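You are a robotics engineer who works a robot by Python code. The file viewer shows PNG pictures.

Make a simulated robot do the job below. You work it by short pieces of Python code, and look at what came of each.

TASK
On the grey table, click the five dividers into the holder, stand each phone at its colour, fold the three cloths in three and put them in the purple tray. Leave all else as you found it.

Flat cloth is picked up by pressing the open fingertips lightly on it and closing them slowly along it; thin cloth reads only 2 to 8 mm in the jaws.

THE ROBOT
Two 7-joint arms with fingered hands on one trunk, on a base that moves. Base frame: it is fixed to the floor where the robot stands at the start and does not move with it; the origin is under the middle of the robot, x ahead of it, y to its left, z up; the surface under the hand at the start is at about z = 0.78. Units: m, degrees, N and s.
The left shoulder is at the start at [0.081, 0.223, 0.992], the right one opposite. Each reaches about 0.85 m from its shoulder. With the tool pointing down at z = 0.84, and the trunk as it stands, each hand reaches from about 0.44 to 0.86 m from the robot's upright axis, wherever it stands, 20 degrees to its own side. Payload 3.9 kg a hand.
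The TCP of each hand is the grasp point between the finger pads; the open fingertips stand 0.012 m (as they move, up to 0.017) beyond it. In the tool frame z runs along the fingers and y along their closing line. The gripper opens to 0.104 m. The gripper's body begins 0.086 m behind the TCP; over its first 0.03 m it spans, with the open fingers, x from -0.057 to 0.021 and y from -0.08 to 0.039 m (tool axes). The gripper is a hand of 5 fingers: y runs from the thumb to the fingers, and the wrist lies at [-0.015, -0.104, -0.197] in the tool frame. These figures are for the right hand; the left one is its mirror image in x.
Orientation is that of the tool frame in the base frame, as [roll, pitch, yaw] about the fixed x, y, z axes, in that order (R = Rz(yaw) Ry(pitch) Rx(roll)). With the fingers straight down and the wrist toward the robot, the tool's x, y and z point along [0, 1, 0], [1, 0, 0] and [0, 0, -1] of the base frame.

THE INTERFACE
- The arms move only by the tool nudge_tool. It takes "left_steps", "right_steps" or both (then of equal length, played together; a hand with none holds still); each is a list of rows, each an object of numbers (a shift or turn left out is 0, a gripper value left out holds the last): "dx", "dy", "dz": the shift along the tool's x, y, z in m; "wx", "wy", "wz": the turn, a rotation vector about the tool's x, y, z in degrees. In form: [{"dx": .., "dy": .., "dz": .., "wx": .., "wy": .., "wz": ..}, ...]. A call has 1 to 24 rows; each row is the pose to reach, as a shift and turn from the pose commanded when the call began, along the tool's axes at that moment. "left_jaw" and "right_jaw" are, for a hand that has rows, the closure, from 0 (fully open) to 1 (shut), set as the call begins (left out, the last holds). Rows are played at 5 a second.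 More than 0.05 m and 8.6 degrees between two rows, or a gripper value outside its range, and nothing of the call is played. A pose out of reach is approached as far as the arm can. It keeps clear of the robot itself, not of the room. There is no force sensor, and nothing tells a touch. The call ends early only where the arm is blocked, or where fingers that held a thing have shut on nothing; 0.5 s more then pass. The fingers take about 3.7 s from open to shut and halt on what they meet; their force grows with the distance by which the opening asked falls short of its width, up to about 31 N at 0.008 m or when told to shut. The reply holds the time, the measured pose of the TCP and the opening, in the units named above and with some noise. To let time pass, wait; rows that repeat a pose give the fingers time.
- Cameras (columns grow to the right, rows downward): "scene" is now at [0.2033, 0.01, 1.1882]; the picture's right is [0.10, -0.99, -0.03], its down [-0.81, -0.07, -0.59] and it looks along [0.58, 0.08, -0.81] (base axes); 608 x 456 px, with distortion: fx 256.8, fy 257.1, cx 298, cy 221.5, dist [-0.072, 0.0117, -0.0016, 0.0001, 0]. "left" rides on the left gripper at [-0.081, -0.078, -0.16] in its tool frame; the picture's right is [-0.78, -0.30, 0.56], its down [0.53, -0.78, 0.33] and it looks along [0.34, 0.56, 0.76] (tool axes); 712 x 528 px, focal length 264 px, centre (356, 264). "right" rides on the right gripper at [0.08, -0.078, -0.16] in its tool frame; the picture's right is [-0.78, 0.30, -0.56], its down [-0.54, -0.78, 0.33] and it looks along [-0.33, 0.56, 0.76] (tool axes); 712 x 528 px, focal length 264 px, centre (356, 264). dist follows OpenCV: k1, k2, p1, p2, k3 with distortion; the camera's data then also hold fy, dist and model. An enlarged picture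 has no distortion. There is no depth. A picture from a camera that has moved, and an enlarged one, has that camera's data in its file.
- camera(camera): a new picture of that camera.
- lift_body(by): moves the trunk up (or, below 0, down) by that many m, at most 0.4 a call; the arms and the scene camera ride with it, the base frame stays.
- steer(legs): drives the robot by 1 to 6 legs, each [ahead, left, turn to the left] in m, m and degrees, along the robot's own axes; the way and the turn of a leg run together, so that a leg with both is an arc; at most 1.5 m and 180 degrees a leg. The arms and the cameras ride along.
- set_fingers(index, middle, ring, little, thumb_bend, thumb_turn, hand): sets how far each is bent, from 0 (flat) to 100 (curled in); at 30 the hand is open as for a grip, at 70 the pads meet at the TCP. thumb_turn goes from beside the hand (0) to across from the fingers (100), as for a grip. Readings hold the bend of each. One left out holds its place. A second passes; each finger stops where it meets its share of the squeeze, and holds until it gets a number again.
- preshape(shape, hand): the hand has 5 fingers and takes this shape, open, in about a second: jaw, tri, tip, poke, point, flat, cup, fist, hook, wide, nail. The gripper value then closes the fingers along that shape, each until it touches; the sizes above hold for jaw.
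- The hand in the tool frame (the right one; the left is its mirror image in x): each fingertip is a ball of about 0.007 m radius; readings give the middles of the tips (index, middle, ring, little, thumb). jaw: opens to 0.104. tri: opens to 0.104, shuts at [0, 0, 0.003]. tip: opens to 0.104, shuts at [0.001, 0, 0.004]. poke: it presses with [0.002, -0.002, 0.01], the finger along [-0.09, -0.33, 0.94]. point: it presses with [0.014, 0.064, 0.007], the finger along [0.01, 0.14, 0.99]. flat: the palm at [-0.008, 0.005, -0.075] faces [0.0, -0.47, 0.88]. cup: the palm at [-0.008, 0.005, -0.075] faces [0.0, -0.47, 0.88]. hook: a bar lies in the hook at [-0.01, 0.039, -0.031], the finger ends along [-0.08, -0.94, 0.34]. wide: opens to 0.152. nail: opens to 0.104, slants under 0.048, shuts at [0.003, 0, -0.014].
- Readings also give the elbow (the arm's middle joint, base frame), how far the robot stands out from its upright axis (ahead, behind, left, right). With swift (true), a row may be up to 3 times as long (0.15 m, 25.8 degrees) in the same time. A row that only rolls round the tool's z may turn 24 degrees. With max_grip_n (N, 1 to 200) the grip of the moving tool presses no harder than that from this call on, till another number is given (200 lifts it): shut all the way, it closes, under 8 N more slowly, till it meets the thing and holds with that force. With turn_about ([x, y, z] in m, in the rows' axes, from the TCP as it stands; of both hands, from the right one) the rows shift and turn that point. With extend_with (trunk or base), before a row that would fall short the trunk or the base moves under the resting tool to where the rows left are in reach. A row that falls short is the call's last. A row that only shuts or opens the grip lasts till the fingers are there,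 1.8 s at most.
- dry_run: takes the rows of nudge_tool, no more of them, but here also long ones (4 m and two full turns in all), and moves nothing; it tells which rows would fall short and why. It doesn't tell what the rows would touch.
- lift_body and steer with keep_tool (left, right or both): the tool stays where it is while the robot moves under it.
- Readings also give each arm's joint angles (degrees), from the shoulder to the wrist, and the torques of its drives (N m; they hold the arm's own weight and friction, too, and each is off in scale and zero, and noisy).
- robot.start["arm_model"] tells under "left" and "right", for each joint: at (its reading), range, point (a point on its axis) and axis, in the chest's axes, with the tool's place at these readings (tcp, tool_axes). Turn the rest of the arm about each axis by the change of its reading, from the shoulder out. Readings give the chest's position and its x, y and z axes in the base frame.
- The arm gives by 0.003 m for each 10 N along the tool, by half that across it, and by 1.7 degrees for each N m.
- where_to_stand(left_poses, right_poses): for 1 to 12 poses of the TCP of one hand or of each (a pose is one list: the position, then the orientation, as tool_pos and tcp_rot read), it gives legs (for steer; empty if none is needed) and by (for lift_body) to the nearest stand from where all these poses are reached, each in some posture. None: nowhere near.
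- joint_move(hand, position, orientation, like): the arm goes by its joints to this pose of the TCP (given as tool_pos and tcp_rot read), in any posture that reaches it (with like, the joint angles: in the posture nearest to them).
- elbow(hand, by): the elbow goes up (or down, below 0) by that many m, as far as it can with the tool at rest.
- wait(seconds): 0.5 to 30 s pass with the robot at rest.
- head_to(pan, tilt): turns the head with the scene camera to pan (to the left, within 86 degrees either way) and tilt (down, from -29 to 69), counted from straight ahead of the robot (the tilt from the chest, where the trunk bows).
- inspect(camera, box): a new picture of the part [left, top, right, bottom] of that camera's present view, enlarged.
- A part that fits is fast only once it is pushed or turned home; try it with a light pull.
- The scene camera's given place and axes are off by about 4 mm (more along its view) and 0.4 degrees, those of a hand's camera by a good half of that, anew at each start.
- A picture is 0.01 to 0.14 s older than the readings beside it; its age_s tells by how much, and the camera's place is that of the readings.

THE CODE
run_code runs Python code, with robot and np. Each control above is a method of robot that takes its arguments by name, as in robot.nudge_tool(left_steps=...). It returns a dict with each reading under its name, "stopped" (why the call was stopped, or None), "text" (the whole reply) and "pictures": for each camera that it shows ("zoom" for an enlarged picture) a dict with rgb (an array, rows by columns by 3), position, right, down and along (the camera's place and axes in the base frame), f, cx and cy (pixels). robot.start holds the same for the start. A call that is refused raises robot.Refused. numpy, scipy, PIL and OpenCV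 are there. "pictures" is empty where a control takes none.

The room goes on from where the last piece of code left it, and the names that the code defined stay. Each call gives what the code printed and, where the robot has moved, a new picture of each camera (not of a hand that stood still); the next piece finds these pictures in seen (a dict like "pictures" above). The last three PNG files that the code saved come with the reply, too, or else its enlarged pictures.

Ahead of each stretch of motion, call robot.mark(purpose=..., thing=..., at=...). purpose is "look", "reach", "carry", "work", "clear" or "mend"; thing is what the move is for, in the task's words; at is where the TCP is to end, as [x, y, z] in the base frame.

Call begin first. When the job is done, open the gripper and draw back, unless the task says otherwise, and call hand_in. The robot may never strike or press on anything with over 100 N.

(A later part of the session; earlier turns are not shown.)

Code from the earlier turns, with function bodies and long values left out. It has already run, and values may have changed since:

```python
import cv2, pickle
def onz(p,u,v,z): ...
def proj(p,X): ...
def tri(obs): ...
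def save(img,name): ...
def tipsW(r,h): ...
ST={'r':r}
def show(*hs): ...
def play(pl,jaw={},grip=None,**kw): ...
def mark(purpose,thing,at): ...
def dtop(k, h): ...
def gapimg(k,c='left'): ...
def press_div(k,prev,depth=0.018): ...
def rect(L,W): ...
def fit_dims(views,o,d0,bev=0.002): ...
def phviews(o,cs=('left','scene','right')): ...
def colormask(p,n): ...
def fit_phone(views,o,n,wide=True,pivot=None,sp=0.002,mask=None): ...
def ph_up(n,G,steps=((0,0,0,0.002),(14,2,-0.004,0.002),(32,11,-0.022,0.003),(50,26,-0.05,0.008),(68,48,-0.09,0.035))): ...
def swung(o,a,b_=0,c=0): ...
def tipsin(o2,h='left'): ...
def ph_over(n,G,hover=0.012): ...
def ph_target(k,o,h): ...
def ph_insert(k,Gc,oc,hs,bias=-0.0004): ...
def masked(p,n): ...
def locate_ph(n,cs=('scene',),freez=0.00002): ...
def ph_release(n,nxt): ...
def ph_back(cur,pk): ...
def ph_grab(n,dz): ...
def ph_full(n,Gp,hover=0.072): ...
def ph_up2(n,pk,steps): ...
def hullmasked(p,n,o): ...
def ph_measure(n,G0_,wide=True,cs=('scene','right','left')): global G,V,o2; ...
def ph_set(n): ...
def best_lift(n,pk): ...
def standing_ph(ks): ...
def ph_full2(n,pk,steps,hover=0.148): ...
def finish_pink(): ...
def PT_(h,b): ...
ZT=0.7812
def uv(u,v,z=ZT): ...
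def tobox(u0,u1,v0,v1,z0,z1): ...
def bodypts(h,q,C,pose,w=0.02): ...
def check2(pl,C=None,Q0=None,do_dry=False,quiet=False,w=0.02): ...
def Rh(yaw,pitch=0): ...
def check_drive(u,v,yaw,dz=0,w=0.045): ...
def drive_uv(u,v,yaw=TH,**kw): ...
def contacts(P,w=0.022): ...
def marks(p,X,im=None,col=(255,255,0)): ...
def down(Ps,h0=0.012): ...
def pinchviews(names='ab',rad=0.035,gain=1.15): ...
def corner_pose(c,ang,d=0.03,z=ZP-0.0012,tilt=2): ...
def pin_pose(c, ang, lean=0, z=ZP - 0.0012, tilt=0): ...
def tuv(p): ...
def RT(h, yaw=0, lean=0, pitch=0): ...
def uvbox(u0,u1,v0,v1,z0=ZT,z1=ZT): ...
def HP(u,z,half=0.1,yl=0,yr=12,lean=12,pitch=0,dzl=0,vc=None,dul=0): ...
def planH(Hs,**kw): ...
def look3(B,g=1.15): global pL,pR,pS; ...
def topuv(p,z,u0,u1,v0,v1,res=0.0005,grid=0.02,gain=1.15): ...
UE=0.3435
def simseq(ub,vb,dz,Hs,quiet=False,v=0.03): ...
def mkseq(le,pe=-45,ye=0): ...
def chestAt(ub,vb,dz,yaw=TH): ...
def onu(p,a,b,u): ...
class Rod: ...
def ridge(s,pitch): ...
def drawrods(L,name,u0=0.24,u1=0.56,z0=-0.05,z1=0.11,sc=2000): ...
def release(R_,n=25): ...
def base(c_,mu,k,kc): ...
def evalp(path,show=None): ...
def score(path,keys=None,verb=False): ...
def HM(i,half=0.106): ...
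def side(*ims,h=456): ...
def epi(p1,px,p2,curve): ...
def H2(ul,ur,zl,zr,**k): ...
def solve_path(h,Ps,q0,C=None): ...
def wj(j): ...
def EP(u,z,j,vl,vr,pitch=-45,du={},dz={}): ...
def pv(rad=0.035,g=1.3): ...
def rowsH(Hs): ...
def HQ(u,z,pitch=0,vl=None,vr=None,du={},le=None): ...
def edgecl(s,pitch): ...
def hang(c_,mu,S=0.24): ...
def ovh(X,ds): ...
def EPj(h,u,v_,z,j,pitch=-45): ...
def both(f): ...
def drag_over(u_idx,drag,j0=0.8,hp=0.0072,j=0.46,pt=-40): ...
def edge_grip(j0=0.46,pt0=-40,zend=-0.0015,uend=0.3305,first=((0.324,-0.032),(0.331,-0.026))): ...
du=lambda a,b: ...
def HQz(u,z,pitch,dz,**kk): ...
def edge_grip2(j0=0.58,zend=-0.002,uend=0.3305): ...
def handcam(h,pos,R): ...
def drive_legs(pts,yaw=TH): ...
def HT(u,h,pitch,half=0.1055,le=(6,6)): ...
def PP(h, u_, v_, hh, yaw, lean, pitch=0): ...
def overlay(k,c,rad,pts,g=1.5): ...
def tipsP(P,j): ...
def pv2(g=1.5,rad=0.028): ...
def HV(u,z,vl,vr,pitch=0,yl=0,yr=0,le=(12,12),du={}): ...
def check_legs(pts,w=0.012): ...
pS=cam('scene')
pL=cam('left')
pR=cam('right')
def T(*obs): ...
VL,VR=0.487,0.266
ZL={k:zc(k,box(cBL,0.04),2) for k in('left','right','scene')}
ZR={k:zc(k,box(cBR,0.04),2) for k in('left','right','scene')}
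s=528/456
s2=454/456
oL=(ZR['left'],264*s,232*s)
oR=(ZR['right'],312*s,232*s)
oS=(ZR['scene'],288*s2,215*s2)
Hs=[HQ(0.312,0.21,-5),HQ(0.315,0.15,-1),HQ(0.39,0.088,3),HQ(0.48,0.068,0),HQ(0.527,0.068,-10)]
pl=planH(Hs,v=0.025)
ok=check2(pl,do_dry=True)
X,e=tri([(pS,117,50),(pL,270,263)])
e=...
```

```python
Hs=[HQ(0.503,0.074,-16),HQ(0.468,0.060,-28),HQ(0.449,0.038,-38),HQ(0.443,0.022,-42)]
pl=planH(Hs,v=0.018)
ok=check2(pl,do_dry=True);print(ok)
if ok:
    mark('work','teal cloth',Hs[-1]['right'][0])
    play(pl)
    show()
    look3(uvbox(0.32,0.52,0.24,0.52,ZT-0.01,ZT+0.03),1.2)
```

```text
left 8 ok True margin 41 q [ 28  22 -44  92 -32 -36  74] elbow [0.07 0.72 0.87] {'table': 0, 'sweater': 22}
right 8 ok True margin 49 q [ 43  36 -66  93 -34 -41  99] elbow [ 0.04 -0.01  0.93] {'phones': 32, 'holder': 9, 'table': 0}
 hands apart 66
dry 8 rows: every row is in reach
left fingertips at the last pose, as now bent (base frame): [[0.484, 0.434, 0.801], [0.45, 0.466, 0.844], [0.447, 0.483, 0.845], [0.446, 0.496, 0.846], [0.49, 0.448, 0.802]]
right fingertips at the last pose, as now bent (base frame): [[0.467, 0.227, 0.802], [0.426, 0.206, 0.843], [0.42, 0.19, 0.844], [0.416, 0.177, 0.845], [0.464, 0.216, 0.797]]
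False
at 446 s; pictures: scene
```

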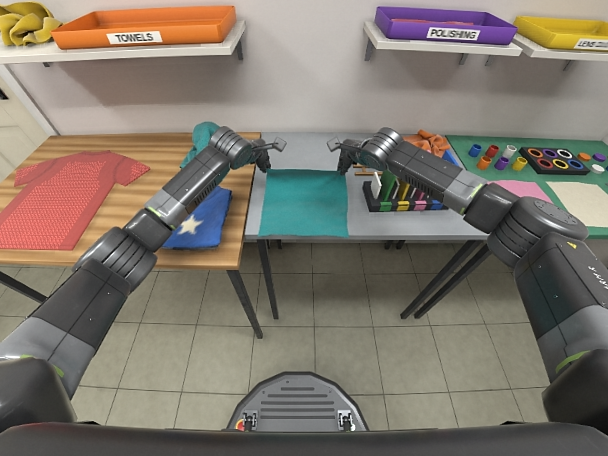

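```python
ok=check2(pl,w=0.0);print(ok)
```

```text
left 8 ok True margin 41 q [ 28  22 -44  92 -32 -36  74] elbow [0.07 0.72 0.87] {'sweater': 22}
right 8 ok True margin 49 q [ 43  36 -66  93 -34 -41  99] elbow [ 0.04 -0.01  0.93] {'phones': 32, 'holder': 9}
 hands apart 66
True
at 446 s; pictures: none, as the robot has not moved
```

```python
mark('work','teal cloth',Hs[-1]['right'][0])
play(pl)
show()
look3(uvbox(0.32,0.52,0.24,0.52,ZT-0.01,ZT+0.03),1.2)
```

```text
left t 448.0 pos [0.4874 0.4432 0.8028] err_mm [-0.2  0.9 -0.4] rot_err [0. 0. 0.] w 0.0 q [28.6, 22.9, -44.3, 92.7, -31.5, -36.8, 74.0] bend [72.0, 100.0, 100.0, 100.0, 70.0, 100.0]
right t 448.0 pos [0.4668 0.2239 0.8034] err_mm [0.3 1.6 0.2] rot_err [-0.1 -0.1  0.1] w 0.0 q [42.4, 36.2, -66.0, 93.3, -33.6, -40.7, 98.8] bend [71.0, 100.0, 100.0, 100.0, 70.0, 100.0]
at 448 s; pictures: scene, right, left, a.png, b.png, c.png
```

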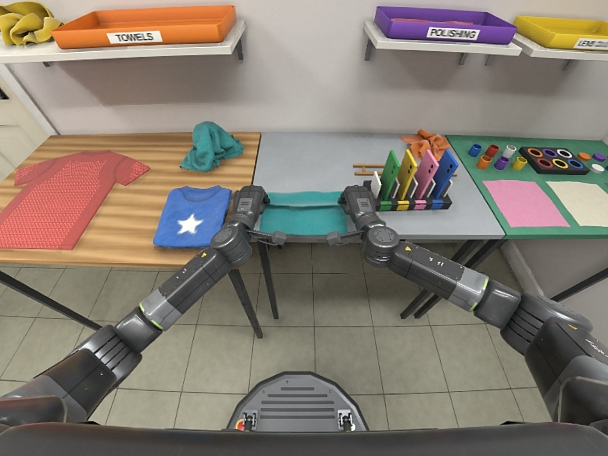

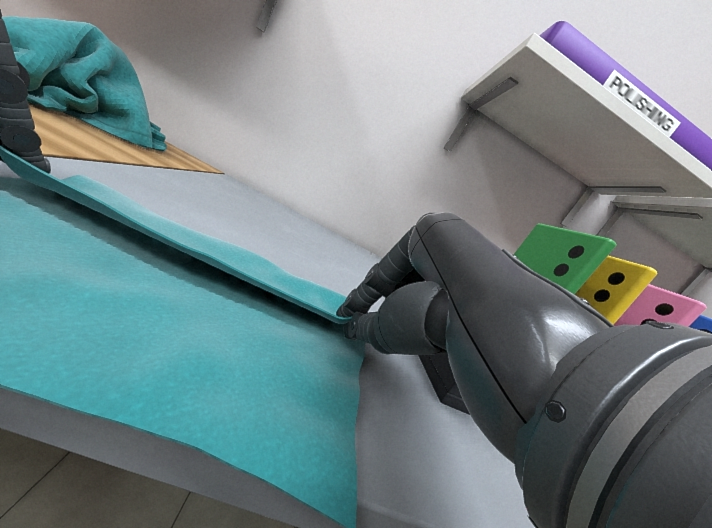

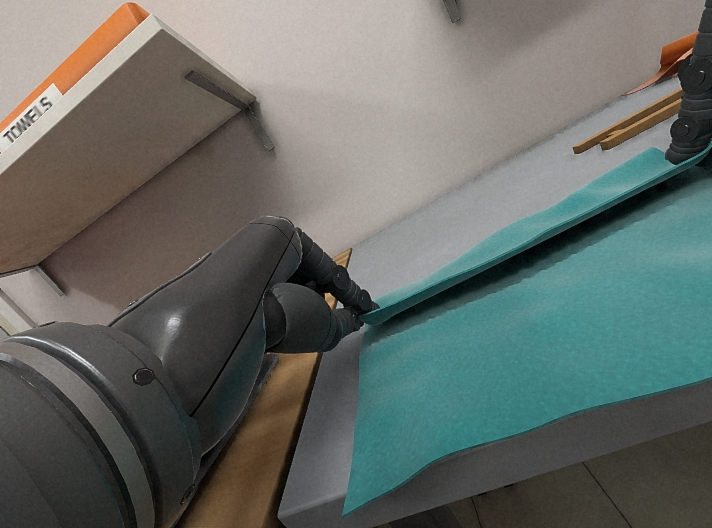

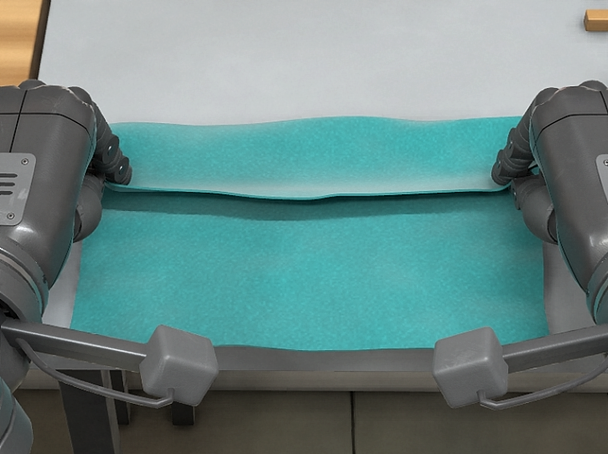

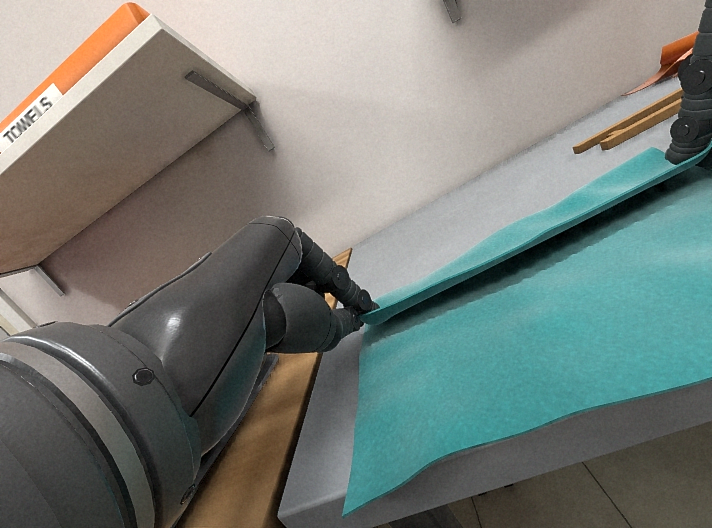

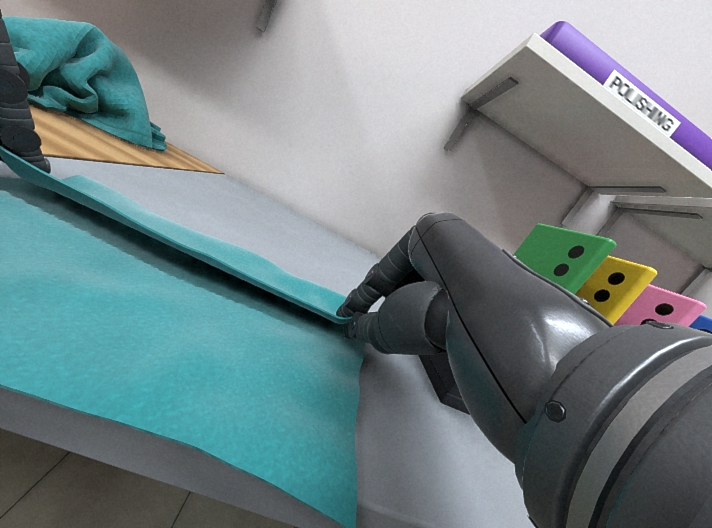

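```python
for px in ((230,346),(300,350),(400,348),(120,123),(200,125),(340,116),(430,121),(510,117)):
    print(px,np.round(tuv(onz(pS,*px,ZT+0.002)),4),np.round(tuv(onz(pS,*px,ZT+0.012)),4))
for px in ((345,515),(440,456),(590,409),(700,380)):
    print(px,np.round(tuv(onz(pL,*px,ZT+0.002)),4))
for px in ((140,191),(220,194),(310,199),(400,193),(480,191)):
    print(px, epi(pS,px,pL,[(362,318),(375,322),(440,291),(500,262),(560,232),(640,192),(690,165)]))
ov=[uv(UE,v_,ZT) for v_ in np.arange(0.25,0.52,0.02)]
im=pS['rgb'].copy()
for X in ov:
    a=proj(pS,X); cv2.circle(im,(int(a[0]),int(a[1])),2,(255,0,0),-1)
save(im,'a.png')
```

```text
(230, 346) [0.3403 0.4175 0.7832] [0.333  0.417  0.7932]
(300, 350) [0.338  0.3822 0.7832] [0.3307 0.3825 0.7932]
(400, 348) [0.3394 0.3319 0.7832] [0.3321 0.333  0.7932]
(120, 123) [0.4992 0.4845 0.7832] [0.489  0.4829 0.7932]
(200, 125) [0.4977 0.4384 0.7832] [0.4876 0.4376 0.7932]
(340, 116) [0.5055 0.3576 0.7832] [0.4952 0.3583 0.7932]
(430, 121) [0.5016 0.3057 0.7832] [0.4914 0.3073 0.7932]
(510, 117) [0.5051 0.2592 0.7832] [0.4948 0.2616 0.7932]
(345, 515) [0.3336 0.4998 0.7832]
(440, 456) [0.3421 0.4603 0.7832]
(590, 409) [0.3402 0.4089 0.7832]
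(700, 380) [0.3376 0.3801 0.7832]
(140, 191) (array([0.4344, 0.4679, 0.7958]), 0.0)
(220, 194) (array([0.4311, 0.4245, 0.7972]), 0.0002)
(310, 199) (array([0.4242, 0.3763, 0.8009]), 0.0004)
(400, 193) (array([0.433 , 0.3279, 0.7967]), 0.0004)
(480, 191) (array([0.4325, 0.2849, 0.7986]), 0.0002)
Traceback (most recent call last):
  File "code220", line 10, in <module>
    a=proj(pS,X); cv2.circle(im,(int(a[0]),int(a[1])),2,(255,0,0),-1)
                                 ~~~^^^^^^
TypeError: only length-1 arrays can be converted to Python scalars
at 448 s; pictures: none, as the robot has not moved
```

```python
for px in ((140,191),(220,194),(310,199),(400,193),(480,191)):
    print(px, epi(pS,px,pR,[(5,152),(40,176),(100,211),(160,240),(220,266),(280,295),(335,320),(350,318)]))
for h in('left','right'):
    t=np.array(tipsW(ST['r'],h)); print(h,np.round(np.linalg.norm(t[0]-t[4])*1e3,1),np.round(tuv(t[0])-[0,0,ZT],4),np.round(tuv(t[4])-[0,0,ZT],4))
pv2(1.3,0.03)
```

```text
(140, 191) (array([0.4239, 0.4664, 0.8072]), 0.0)
(220, 194) (array([0.4308, 0.4245, 0.7977]), 0.0002)
(310, 199) (array([0.4239, 0.3764, 0.8015]), 0.0002)
(400, 193) (array([0.4311, 0.3279, 0.7986]), 0.0004)
(480, 191) (array([0.4329, 0.2847, 0.7983]), 0.0004)
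left 14.8 [0.4401 0.4781 0.0192] [0.4436 0.4925 0.0198]
right 12.7 [0.4423 0.2711 0.0194] [0.4425 0.2603 0.0127]
at 448 s; pictures: a.png, b.png
```

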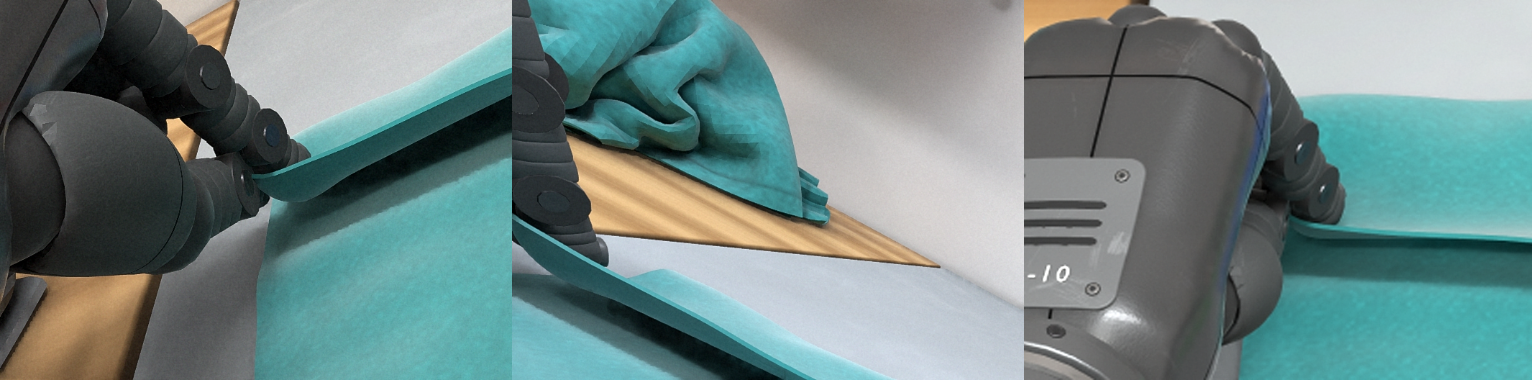

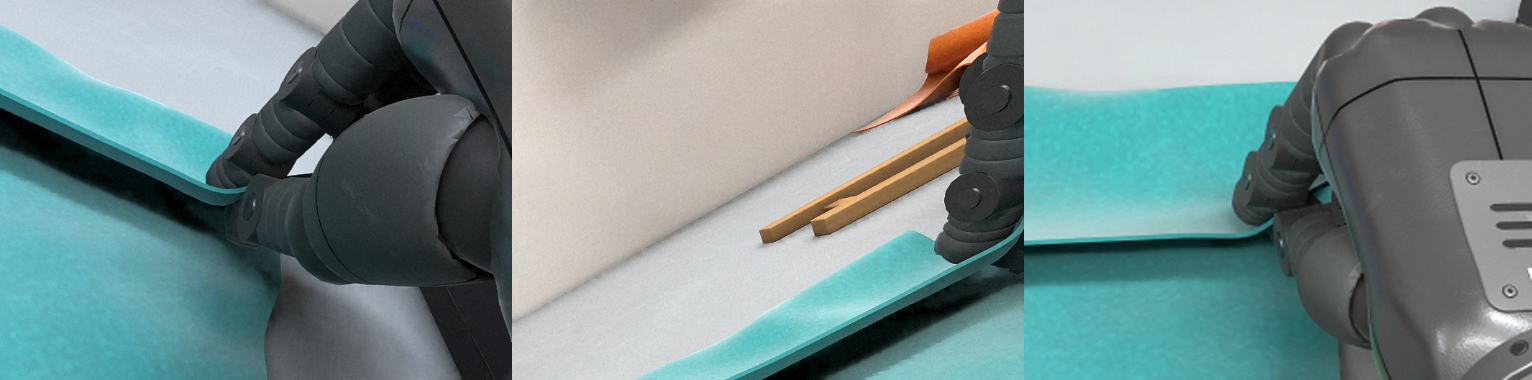

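```python
V={'left':VL,'right':VR}
seq=[(0.4355,0.014,.93,-42),(0.434,.0135,.87,-42),(0.430,.013,.82,-42),(0.420,.013,.8,-42.5),(0.403,.014,.8,-43),(0.378,.017,.8,-44),(0.348,.019,.8,-45),(0.322,.016,.8,-45)]
Hs=[both(lambda h:EPj(h,u_,V[h],z_,j_,p_)) for u_,z_,j_,p_ in seq]
pl=rowsH(Hs)
print(check2(pl,w=0.008))
mark('clear','teal cloth',Hs[-1]['right'][0])
play(pl,jaw={'left':0.8,'right':0.8})
show()
look3(uvbox(0.32,0.52,0.24,0.52,ZT-0.01,ZT+0.03),1.2)
save(topuv(pS,ZT+0.004,0.32,0.52,0.23,0.53),'b.png')
```

```text
left 8 ok True margin 31 q [ 12  28 -43 113 -43 -43  76] elbow [-0.01  0.76  0.85] {'sweater': 23}
right 8 ok True margin 30 q [ 30  45 -67 114 -44 -52 101] elbow [-0.03 -0.05  0.92] {'holder': 10}
 hands apart 67
True
left t 450.2 pos [0.3785 0.4548 0.813 ] err_mm [0.  1.5 0.3] rot_err [0.1 0.2 0.1] w 0.0205 q [12.1, 28.3, -43.2, 113.5, -42.9, -43.7, 76.1] bend [61.0, 93.0, 95.0, 97.0, 63.0, 100.0]
right t 450.2 pos [0.3576 0.2328 0.8133] err_mm [0.4 0.6 0.7] rot_err [-0.1 -0.1 -0.2] w 0.0222 q [30.3, 44.8, -66.9, 114.2, -44.3, -52.9, 100.9] bend [61.0, 93.0, 95.0, 96.0, 62.0, 100.0]
at 450 s; pictures: scene, right, left, a.png, c.png, b.png
```

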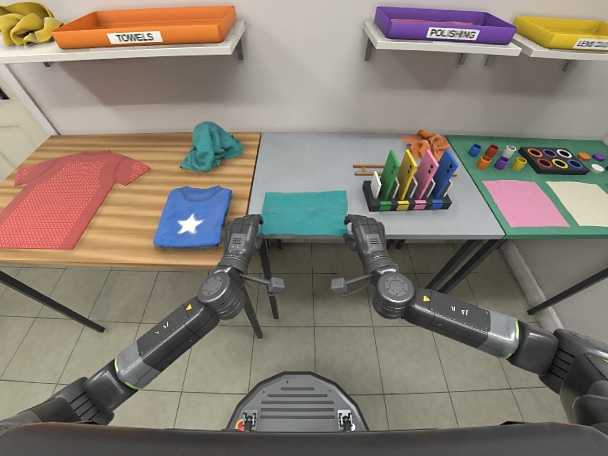

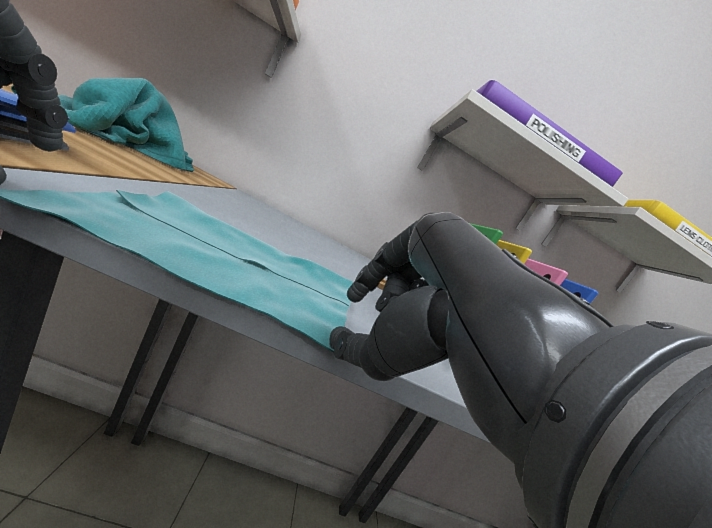

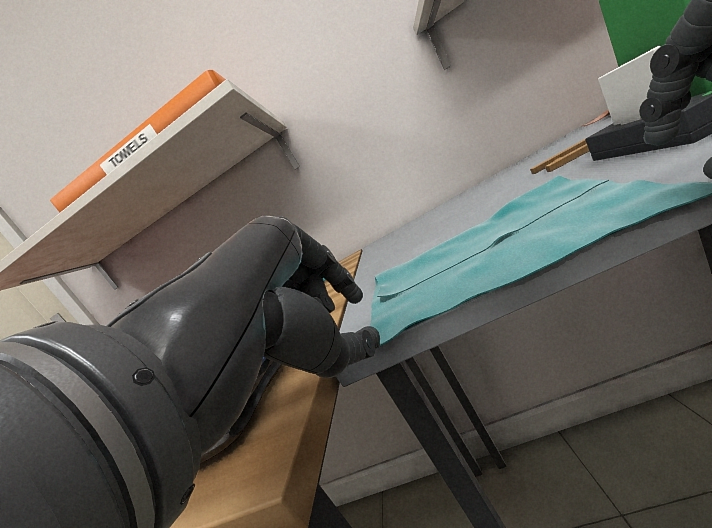

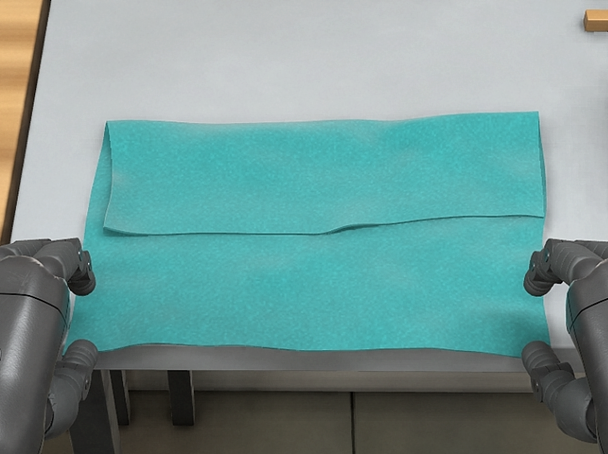

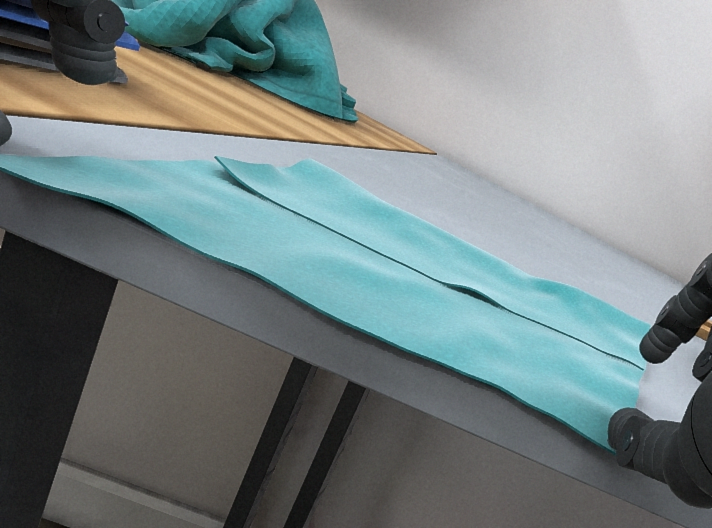

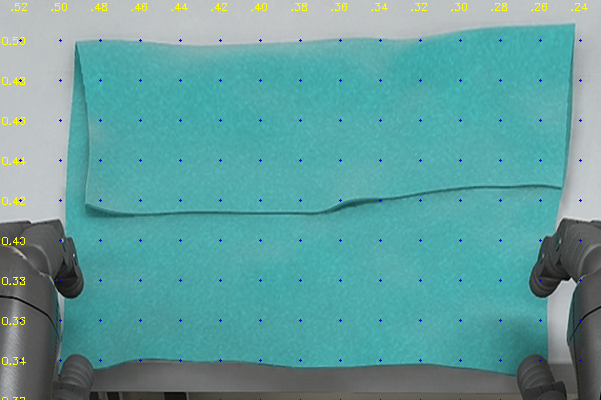

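```python
LE={'left':8,'right':16}
V={'left':0.486,'right':0.268}
pl=drag_over(0.395,{'left':0.0155,'right':0.012})
print(check2(pl,w=0.03))
mark('work','teal cloth',pl['right'][-1][0])
play(pl,jaw={'left':0.46,'right':0.46})
show()
for h in('left','right'):
    t=np.array(tipsW(ST['r'],h)); print(h,np.round(tuv(t[0])-[0,0,ZT],4),np.round(tuv(t[4])-[0,0,ZT],4))
look3(uvbox(0.31,0.50,0.24,0.52,ZT-0.03,ZT+0.02),1.1)
```

```text
left 13 ok True margin 32 q [ 15  25 -44 105 -41 -43  76] elbow [0.   0.74 0.84] {'wood': 17, 'sweater': 21}
right 13 ok True margin 32 q [ 32  43 -67 104 -43 -43 107] elbow [-0.02 -0.04  0.92] {}
 hands apart 71
True
left t 453.3 pos [0.3942 0.4517 0.7684] err_mm [-0.4  1.   0.7] rot_err [ 0.  -0.  -0.1] w 0.0578 q [14.3, 25.4, -44.1, 105.5, -40.5, -43.1, 75.2] bend [48.0, 93.0, 95.0, 97.0, 47.0, 100.0]
right t 453.3 pos [0.3771 0.2328 0.7688] err_mm [-0.   0.7  1.2] rot_err [ 0.  -0.2  0.1] w 0.055 q [31.4, 43.0, -67.0, 104.8, -42.9, -43.4, 106.9] bend [48.0, 93.0, 95.0, 96.0, 49.0, 100.0]
left [0.3794 0.4871 0.0073] [ 0.3231  0.4867 -0.038 ]
right [0.3821 0.2692 0.0065] [ 0.3271  0.269  -0.038 ]
at 453 s; pictures: scene, right, left, a.png, b.png, c.png
```

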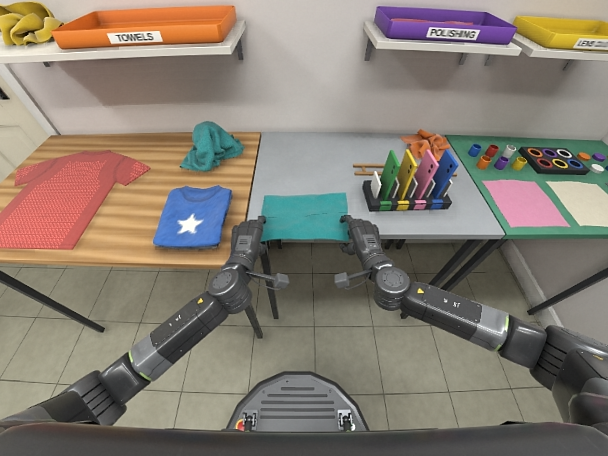

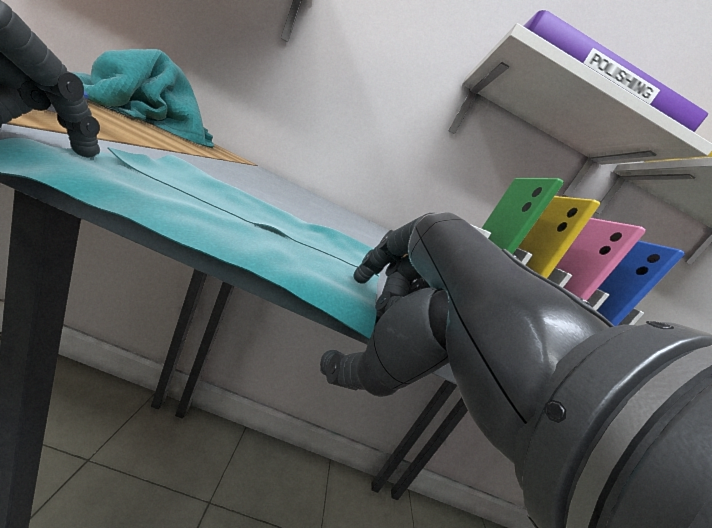

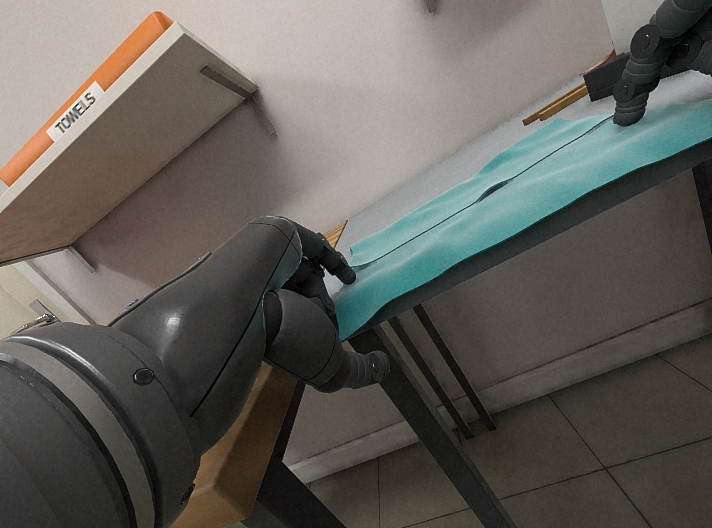

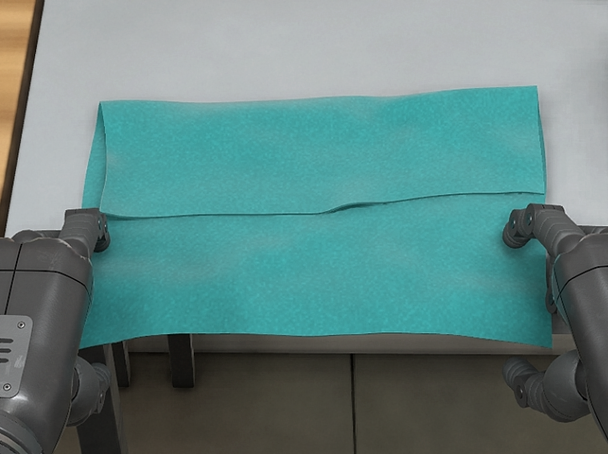

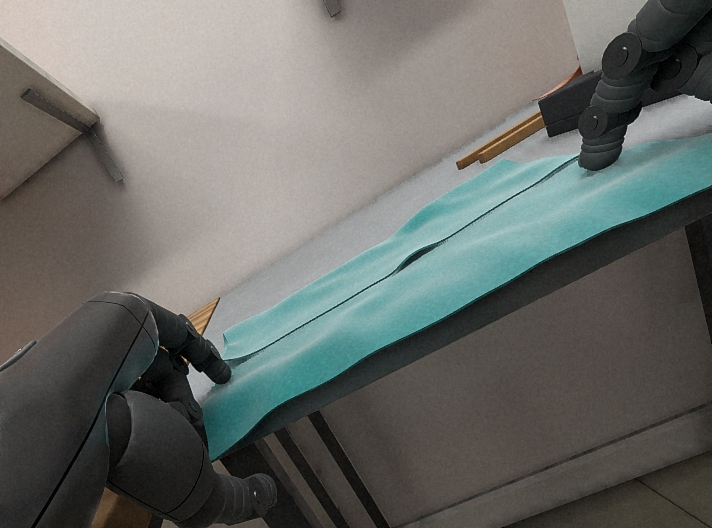

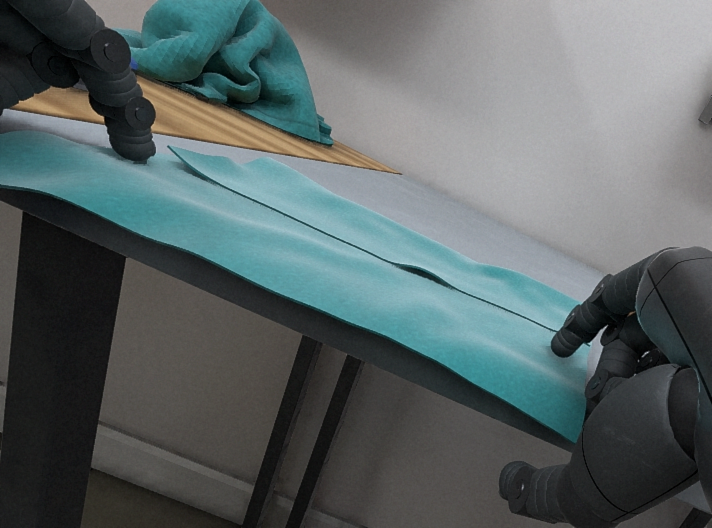

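```python
cl=[(210,462),(240,437),(272,409),(320,385),(380,349),(440,318),(520,274),(560,250),(640,218),(710,187)]
cr=[(0,188),(60,200),(130,228),(190,253),(260,287),(340,320),(430,362),(490,395),(540,425),(575,443)]
for px in ((90,346),(110,343),(150,335),(300,337),(450,335),(520,342),(551,348)):
    a,e=epi(pS,px,pL,cl); b,e2=epi(pS,px,pR,cr)
    print(px,np.round(a-[0,0,ZT],4),e,np.round(b-[0,0,ZT],4),e2)
for px in ((104,215),(200,215),(320,213),(400,200),(540,192),(100,101),(250,100),(400,95),(536,86)):
    print(px,np.round(tuv(onz(pS,*px,ZT+0.004)),4),np.round(tuv(onz(pS,*px,ZT+0.01)),4))
```

```text
(90, 346) [ 0.3247  0.4878 -0.0096] 0.0 [ 0.3335  0.4877 -0.0165] 0.0072
(110, 343) [ 0.3249  0.4777 -0.0072] 0.0004 [ 0.3286  0.4778 -0.0112] 0.0016
(150, 335) [ 0.3277  0.4576 -0.0042] 0.0004 [ 0.3288  0.4575 -0.0056] 0.0
(300, 337) [ 0.3245  0.3821 -0.001 ] 0.0002 [ 0.3258  0.3823 -0.003 ] 0.0004
(450, 335) [ 0.3285  0.3069 -0.0044] 0.0002 [ 0.3299  0.3064 -0.0064] 0.0002
(520, 342) [ 0.3344  0.2724 -0.0125] 0.0088 [ 0.3279  0.2712 -0.0096] 0.0002
(551, 348) [ 0.3416  0.258  -0.0202] 0.0202 [ 0.3233  0.2564 -0.008 ] 0.0006
(104, 215) [0.3995 0.4855 0.7852] [0.3945 0.4845 0.7912]
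(200, 215) [0.3997 0.4347 0.7852] [0.3946 0.4342 0.7912]
(320, 213) [0.4013 0.371  0.7852] [0.3962 0.3713 0.7912]
(400, 200) [0.4106 0.3281 0.7852] [0.4054 0.3288 0.7912]
(540, 192) [0.4166 0.2524 0.7852] [0.4113 0.2539 0.7912]
(100, 101) [0.4843 0.4947 0.7852] [0.4783 0.4936 0.7912]
(250, 100) [0.4854 0.4094 0.7852] [0.4795 0.4092 0.7912]
(400, 95) [0.4898 0.3237 0.7852] [0.4838 0.3245 0.7912]
(536, 86) [0.4975 0.2451 0.7852] [0.4913 0.2467 0.7912]
at 453 s; pictures: none, as the robot has not moved
```

```python
def edge_grip3(j0=0.46,pt0=-40,zend=-0.002,uend=0.3305,first=((0.324,-0.032),(0.331,-0.026))):
    seq=list(first)+[(0.332,-0.020),(0.332,-0.014),(0.3315,-0.009),(0.331,-0.006),(uend,zend-0.0025),(uend,zend-0.0015),(uend,zend-0.0005),(uend,zend),(uend,zend)]
    return rowsH([both(lambda h:EPj(h,u_,V[h],z_,min(0.97,j0+0.054*(i+1)),max(-45,pt0-1.5*i))) for i,(u_,z_) in enumerate(seq)])
pl=edge_grip3()
mark('reach','teal cloth',pl['right'][-1][0])
play(pl,jaw={'left':1,'right':1},grip=7)
show()
def tips():
    for h in('left','right'):
        t=np.array(tipsW(ST['r'],h)); print(h,'tip dist',np.round(np.linalg.norm(t[0]-t[4])*1e3,1),'index',np.round(tuv(t[0])-[0,0,ZT],4),'thumb',np.round(tuv(t[4])-[0,0,ZT],4))
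tips()
pv2(1.1,0.03)
```

```text
left t 456.0 pos [0.3802 0.4527 0.789 ] err_mm [-0.4  0.7  0.6] rot_err [ 0.2 -0.1 -0. ] w 0.0 q [10.8, 25.7, -43.2, 109.1, -48.7, -42.4, 78.4] bend [67.0, 94.0, 95.0, 97.0, 70.0, 100.0]
right t 456.0 pos [0.3591 0.2341 0.7895] err_mm [-0.5  0.3  1.1] rot_err [-0.   0.   0.1] w 0.0 q [27.6, 44.5, -65.4, 109.3, -50.4, -45.6, 108.9] bend [67.0, 93.0, 95.0, 96.0, 70.0, 100.0]
left tip dist 13.3 index [0.3409 0.4839 0.0084] thumb [ 0.3321  0.486  -0.0014]
right tip dist 14.3 index [0.3406 0.2713 0.0093] thumb [ 0.3305  0.2693 -0.0006]
at 456 s; pictures: scene, right, left, a.png, b.png
```

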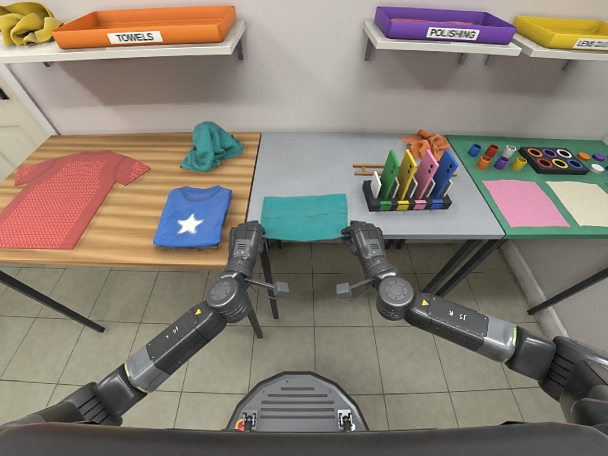

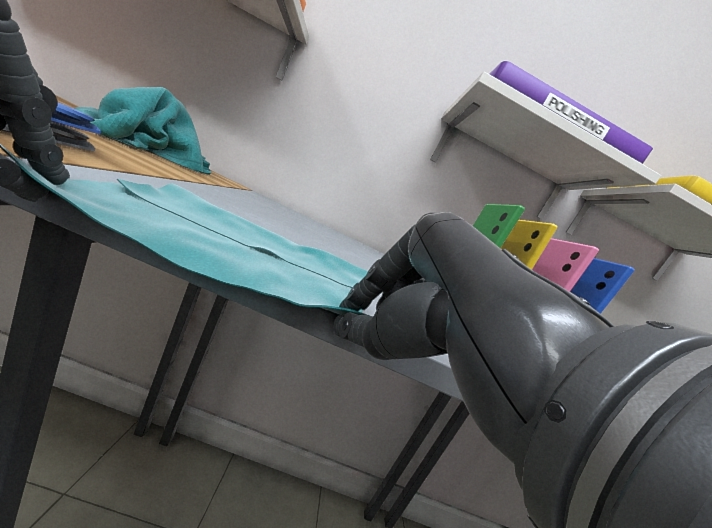

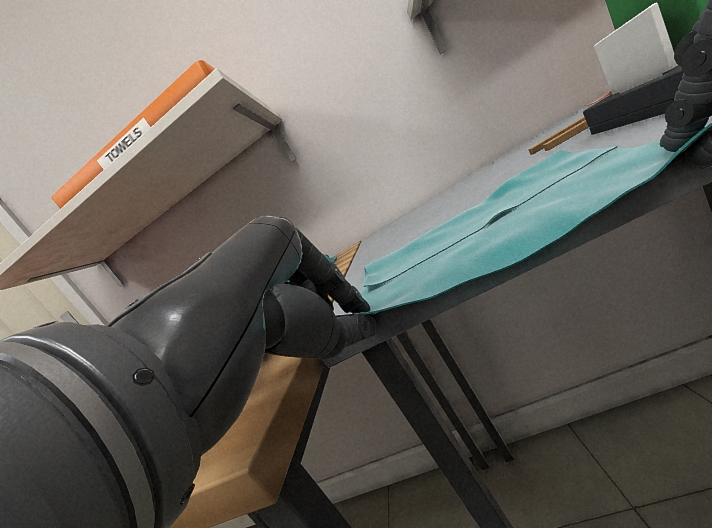

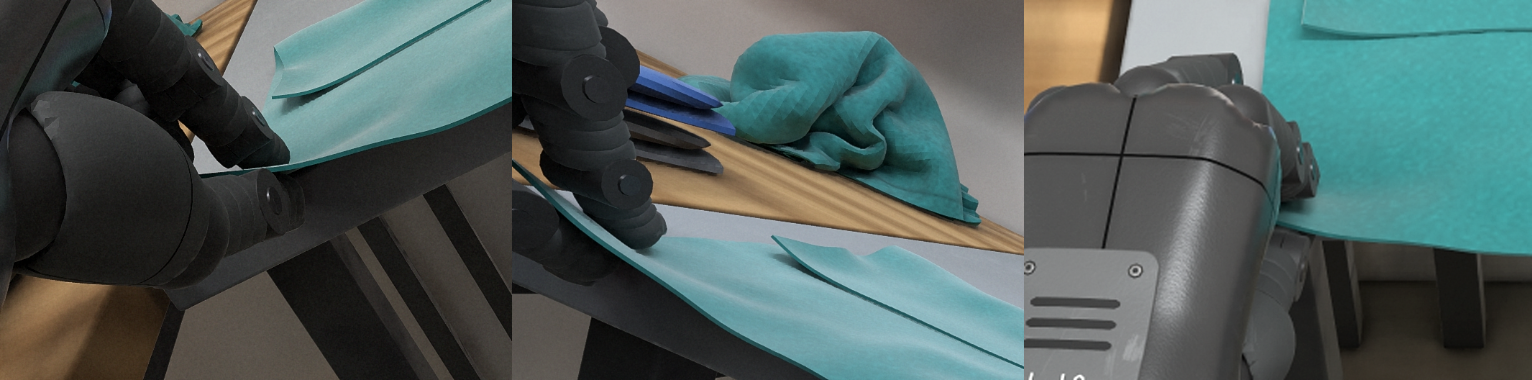

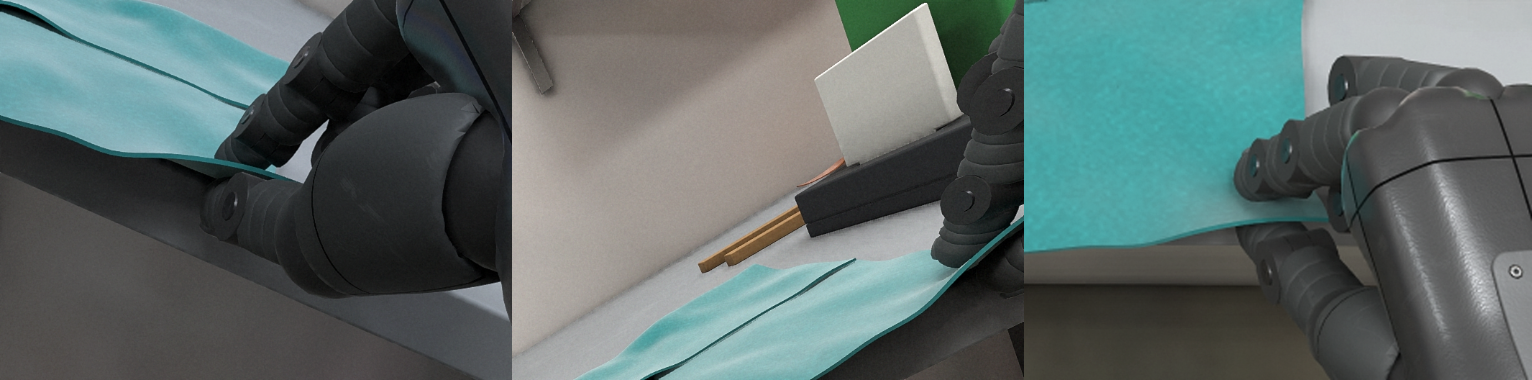

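```python
VL,VR=V['left'],V['right']
Hs=[HQ(0.322,0.018,-45),HQ(0.270,0.036,-41,du=du(0.0,-0.007))]
pl=planH(Hs,v=0.018)
ok=check2(pl,w=0,do_dry=True);print(ok)
mark('work','teal cloth',Hs[-1]['right'][0])
play(pl)
show();tips()
look3(uvbox(0.24,0.45,0.24,0.52,ZT-0.01,ZT+0.04),1.1)
save(topuv(pS,ZT+0.004,0.30,0.47,0.23,0.53),'b.png')
```

```text
left 6 ok True margin 20 q [  6  30 -45 124 -42 -53  71] elbow [-0.04  0.77  0.85] {'wood': 38, 'sweater': 31}
right 6 ok True margin 18 q [ 24  51 -67 126 -44 -55 101] elbow [-0.07 -0.07  0.93] {}
 hands apart 70
dry 6 rows: every row is in reach
left fingertips at the last pose, as now bent (base frame): [[0.32, 0.456, 0.817], [0.283, 0.478, 0.852], [0.278, 0.495, 0.854], [0.274, 0.508, 0.857], [0.311, 0.459, 0.809]]
right fingertips at the last pose, as now bent (base frame): [[0.293, 0.244, 0.818], [0.253, 0.223, 0.849], [0.247, 0.206, 0.849], [0.243, 0.194, 0.851], [0.283, 0.244, 0.809]]
True
left t 458.0 pos [0.315  0.4588 0.8179] err_mm [-0.3  0.9  0.7] rot_err [0.1 0.1 0.1] w 0.0 q [5.4, 30.1, -45.2, 124.7, -42.2, -53.1, 70.4] bend [67.0, 100.0, 100.0, 100.0, 70.0, 100.0]
right t 458.0 pos [0.2874 0.2425 0.818 ] err_mm [-0.1  0.9  0.8] rot_err [ 0.  -0.2  0. ] w 0.0 q [23.5, 51.0, -67.3, 126.0, -44.5, -55.2, 101.5] bend [68.0, 100.0, 100.0, 100.0, 70.0, 100.0]
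left tip dist 13.3 index [0.2754 0.4837 0.0368] thumb [0.266  0.4858 0.0277]
right tip dist 13.1 index [0.2695 0.2723 0.0372] thumb [0.2597 0.27   0.0288]
at 458 s; pictures: scene, right, left, a.png, c.png, b.png
```

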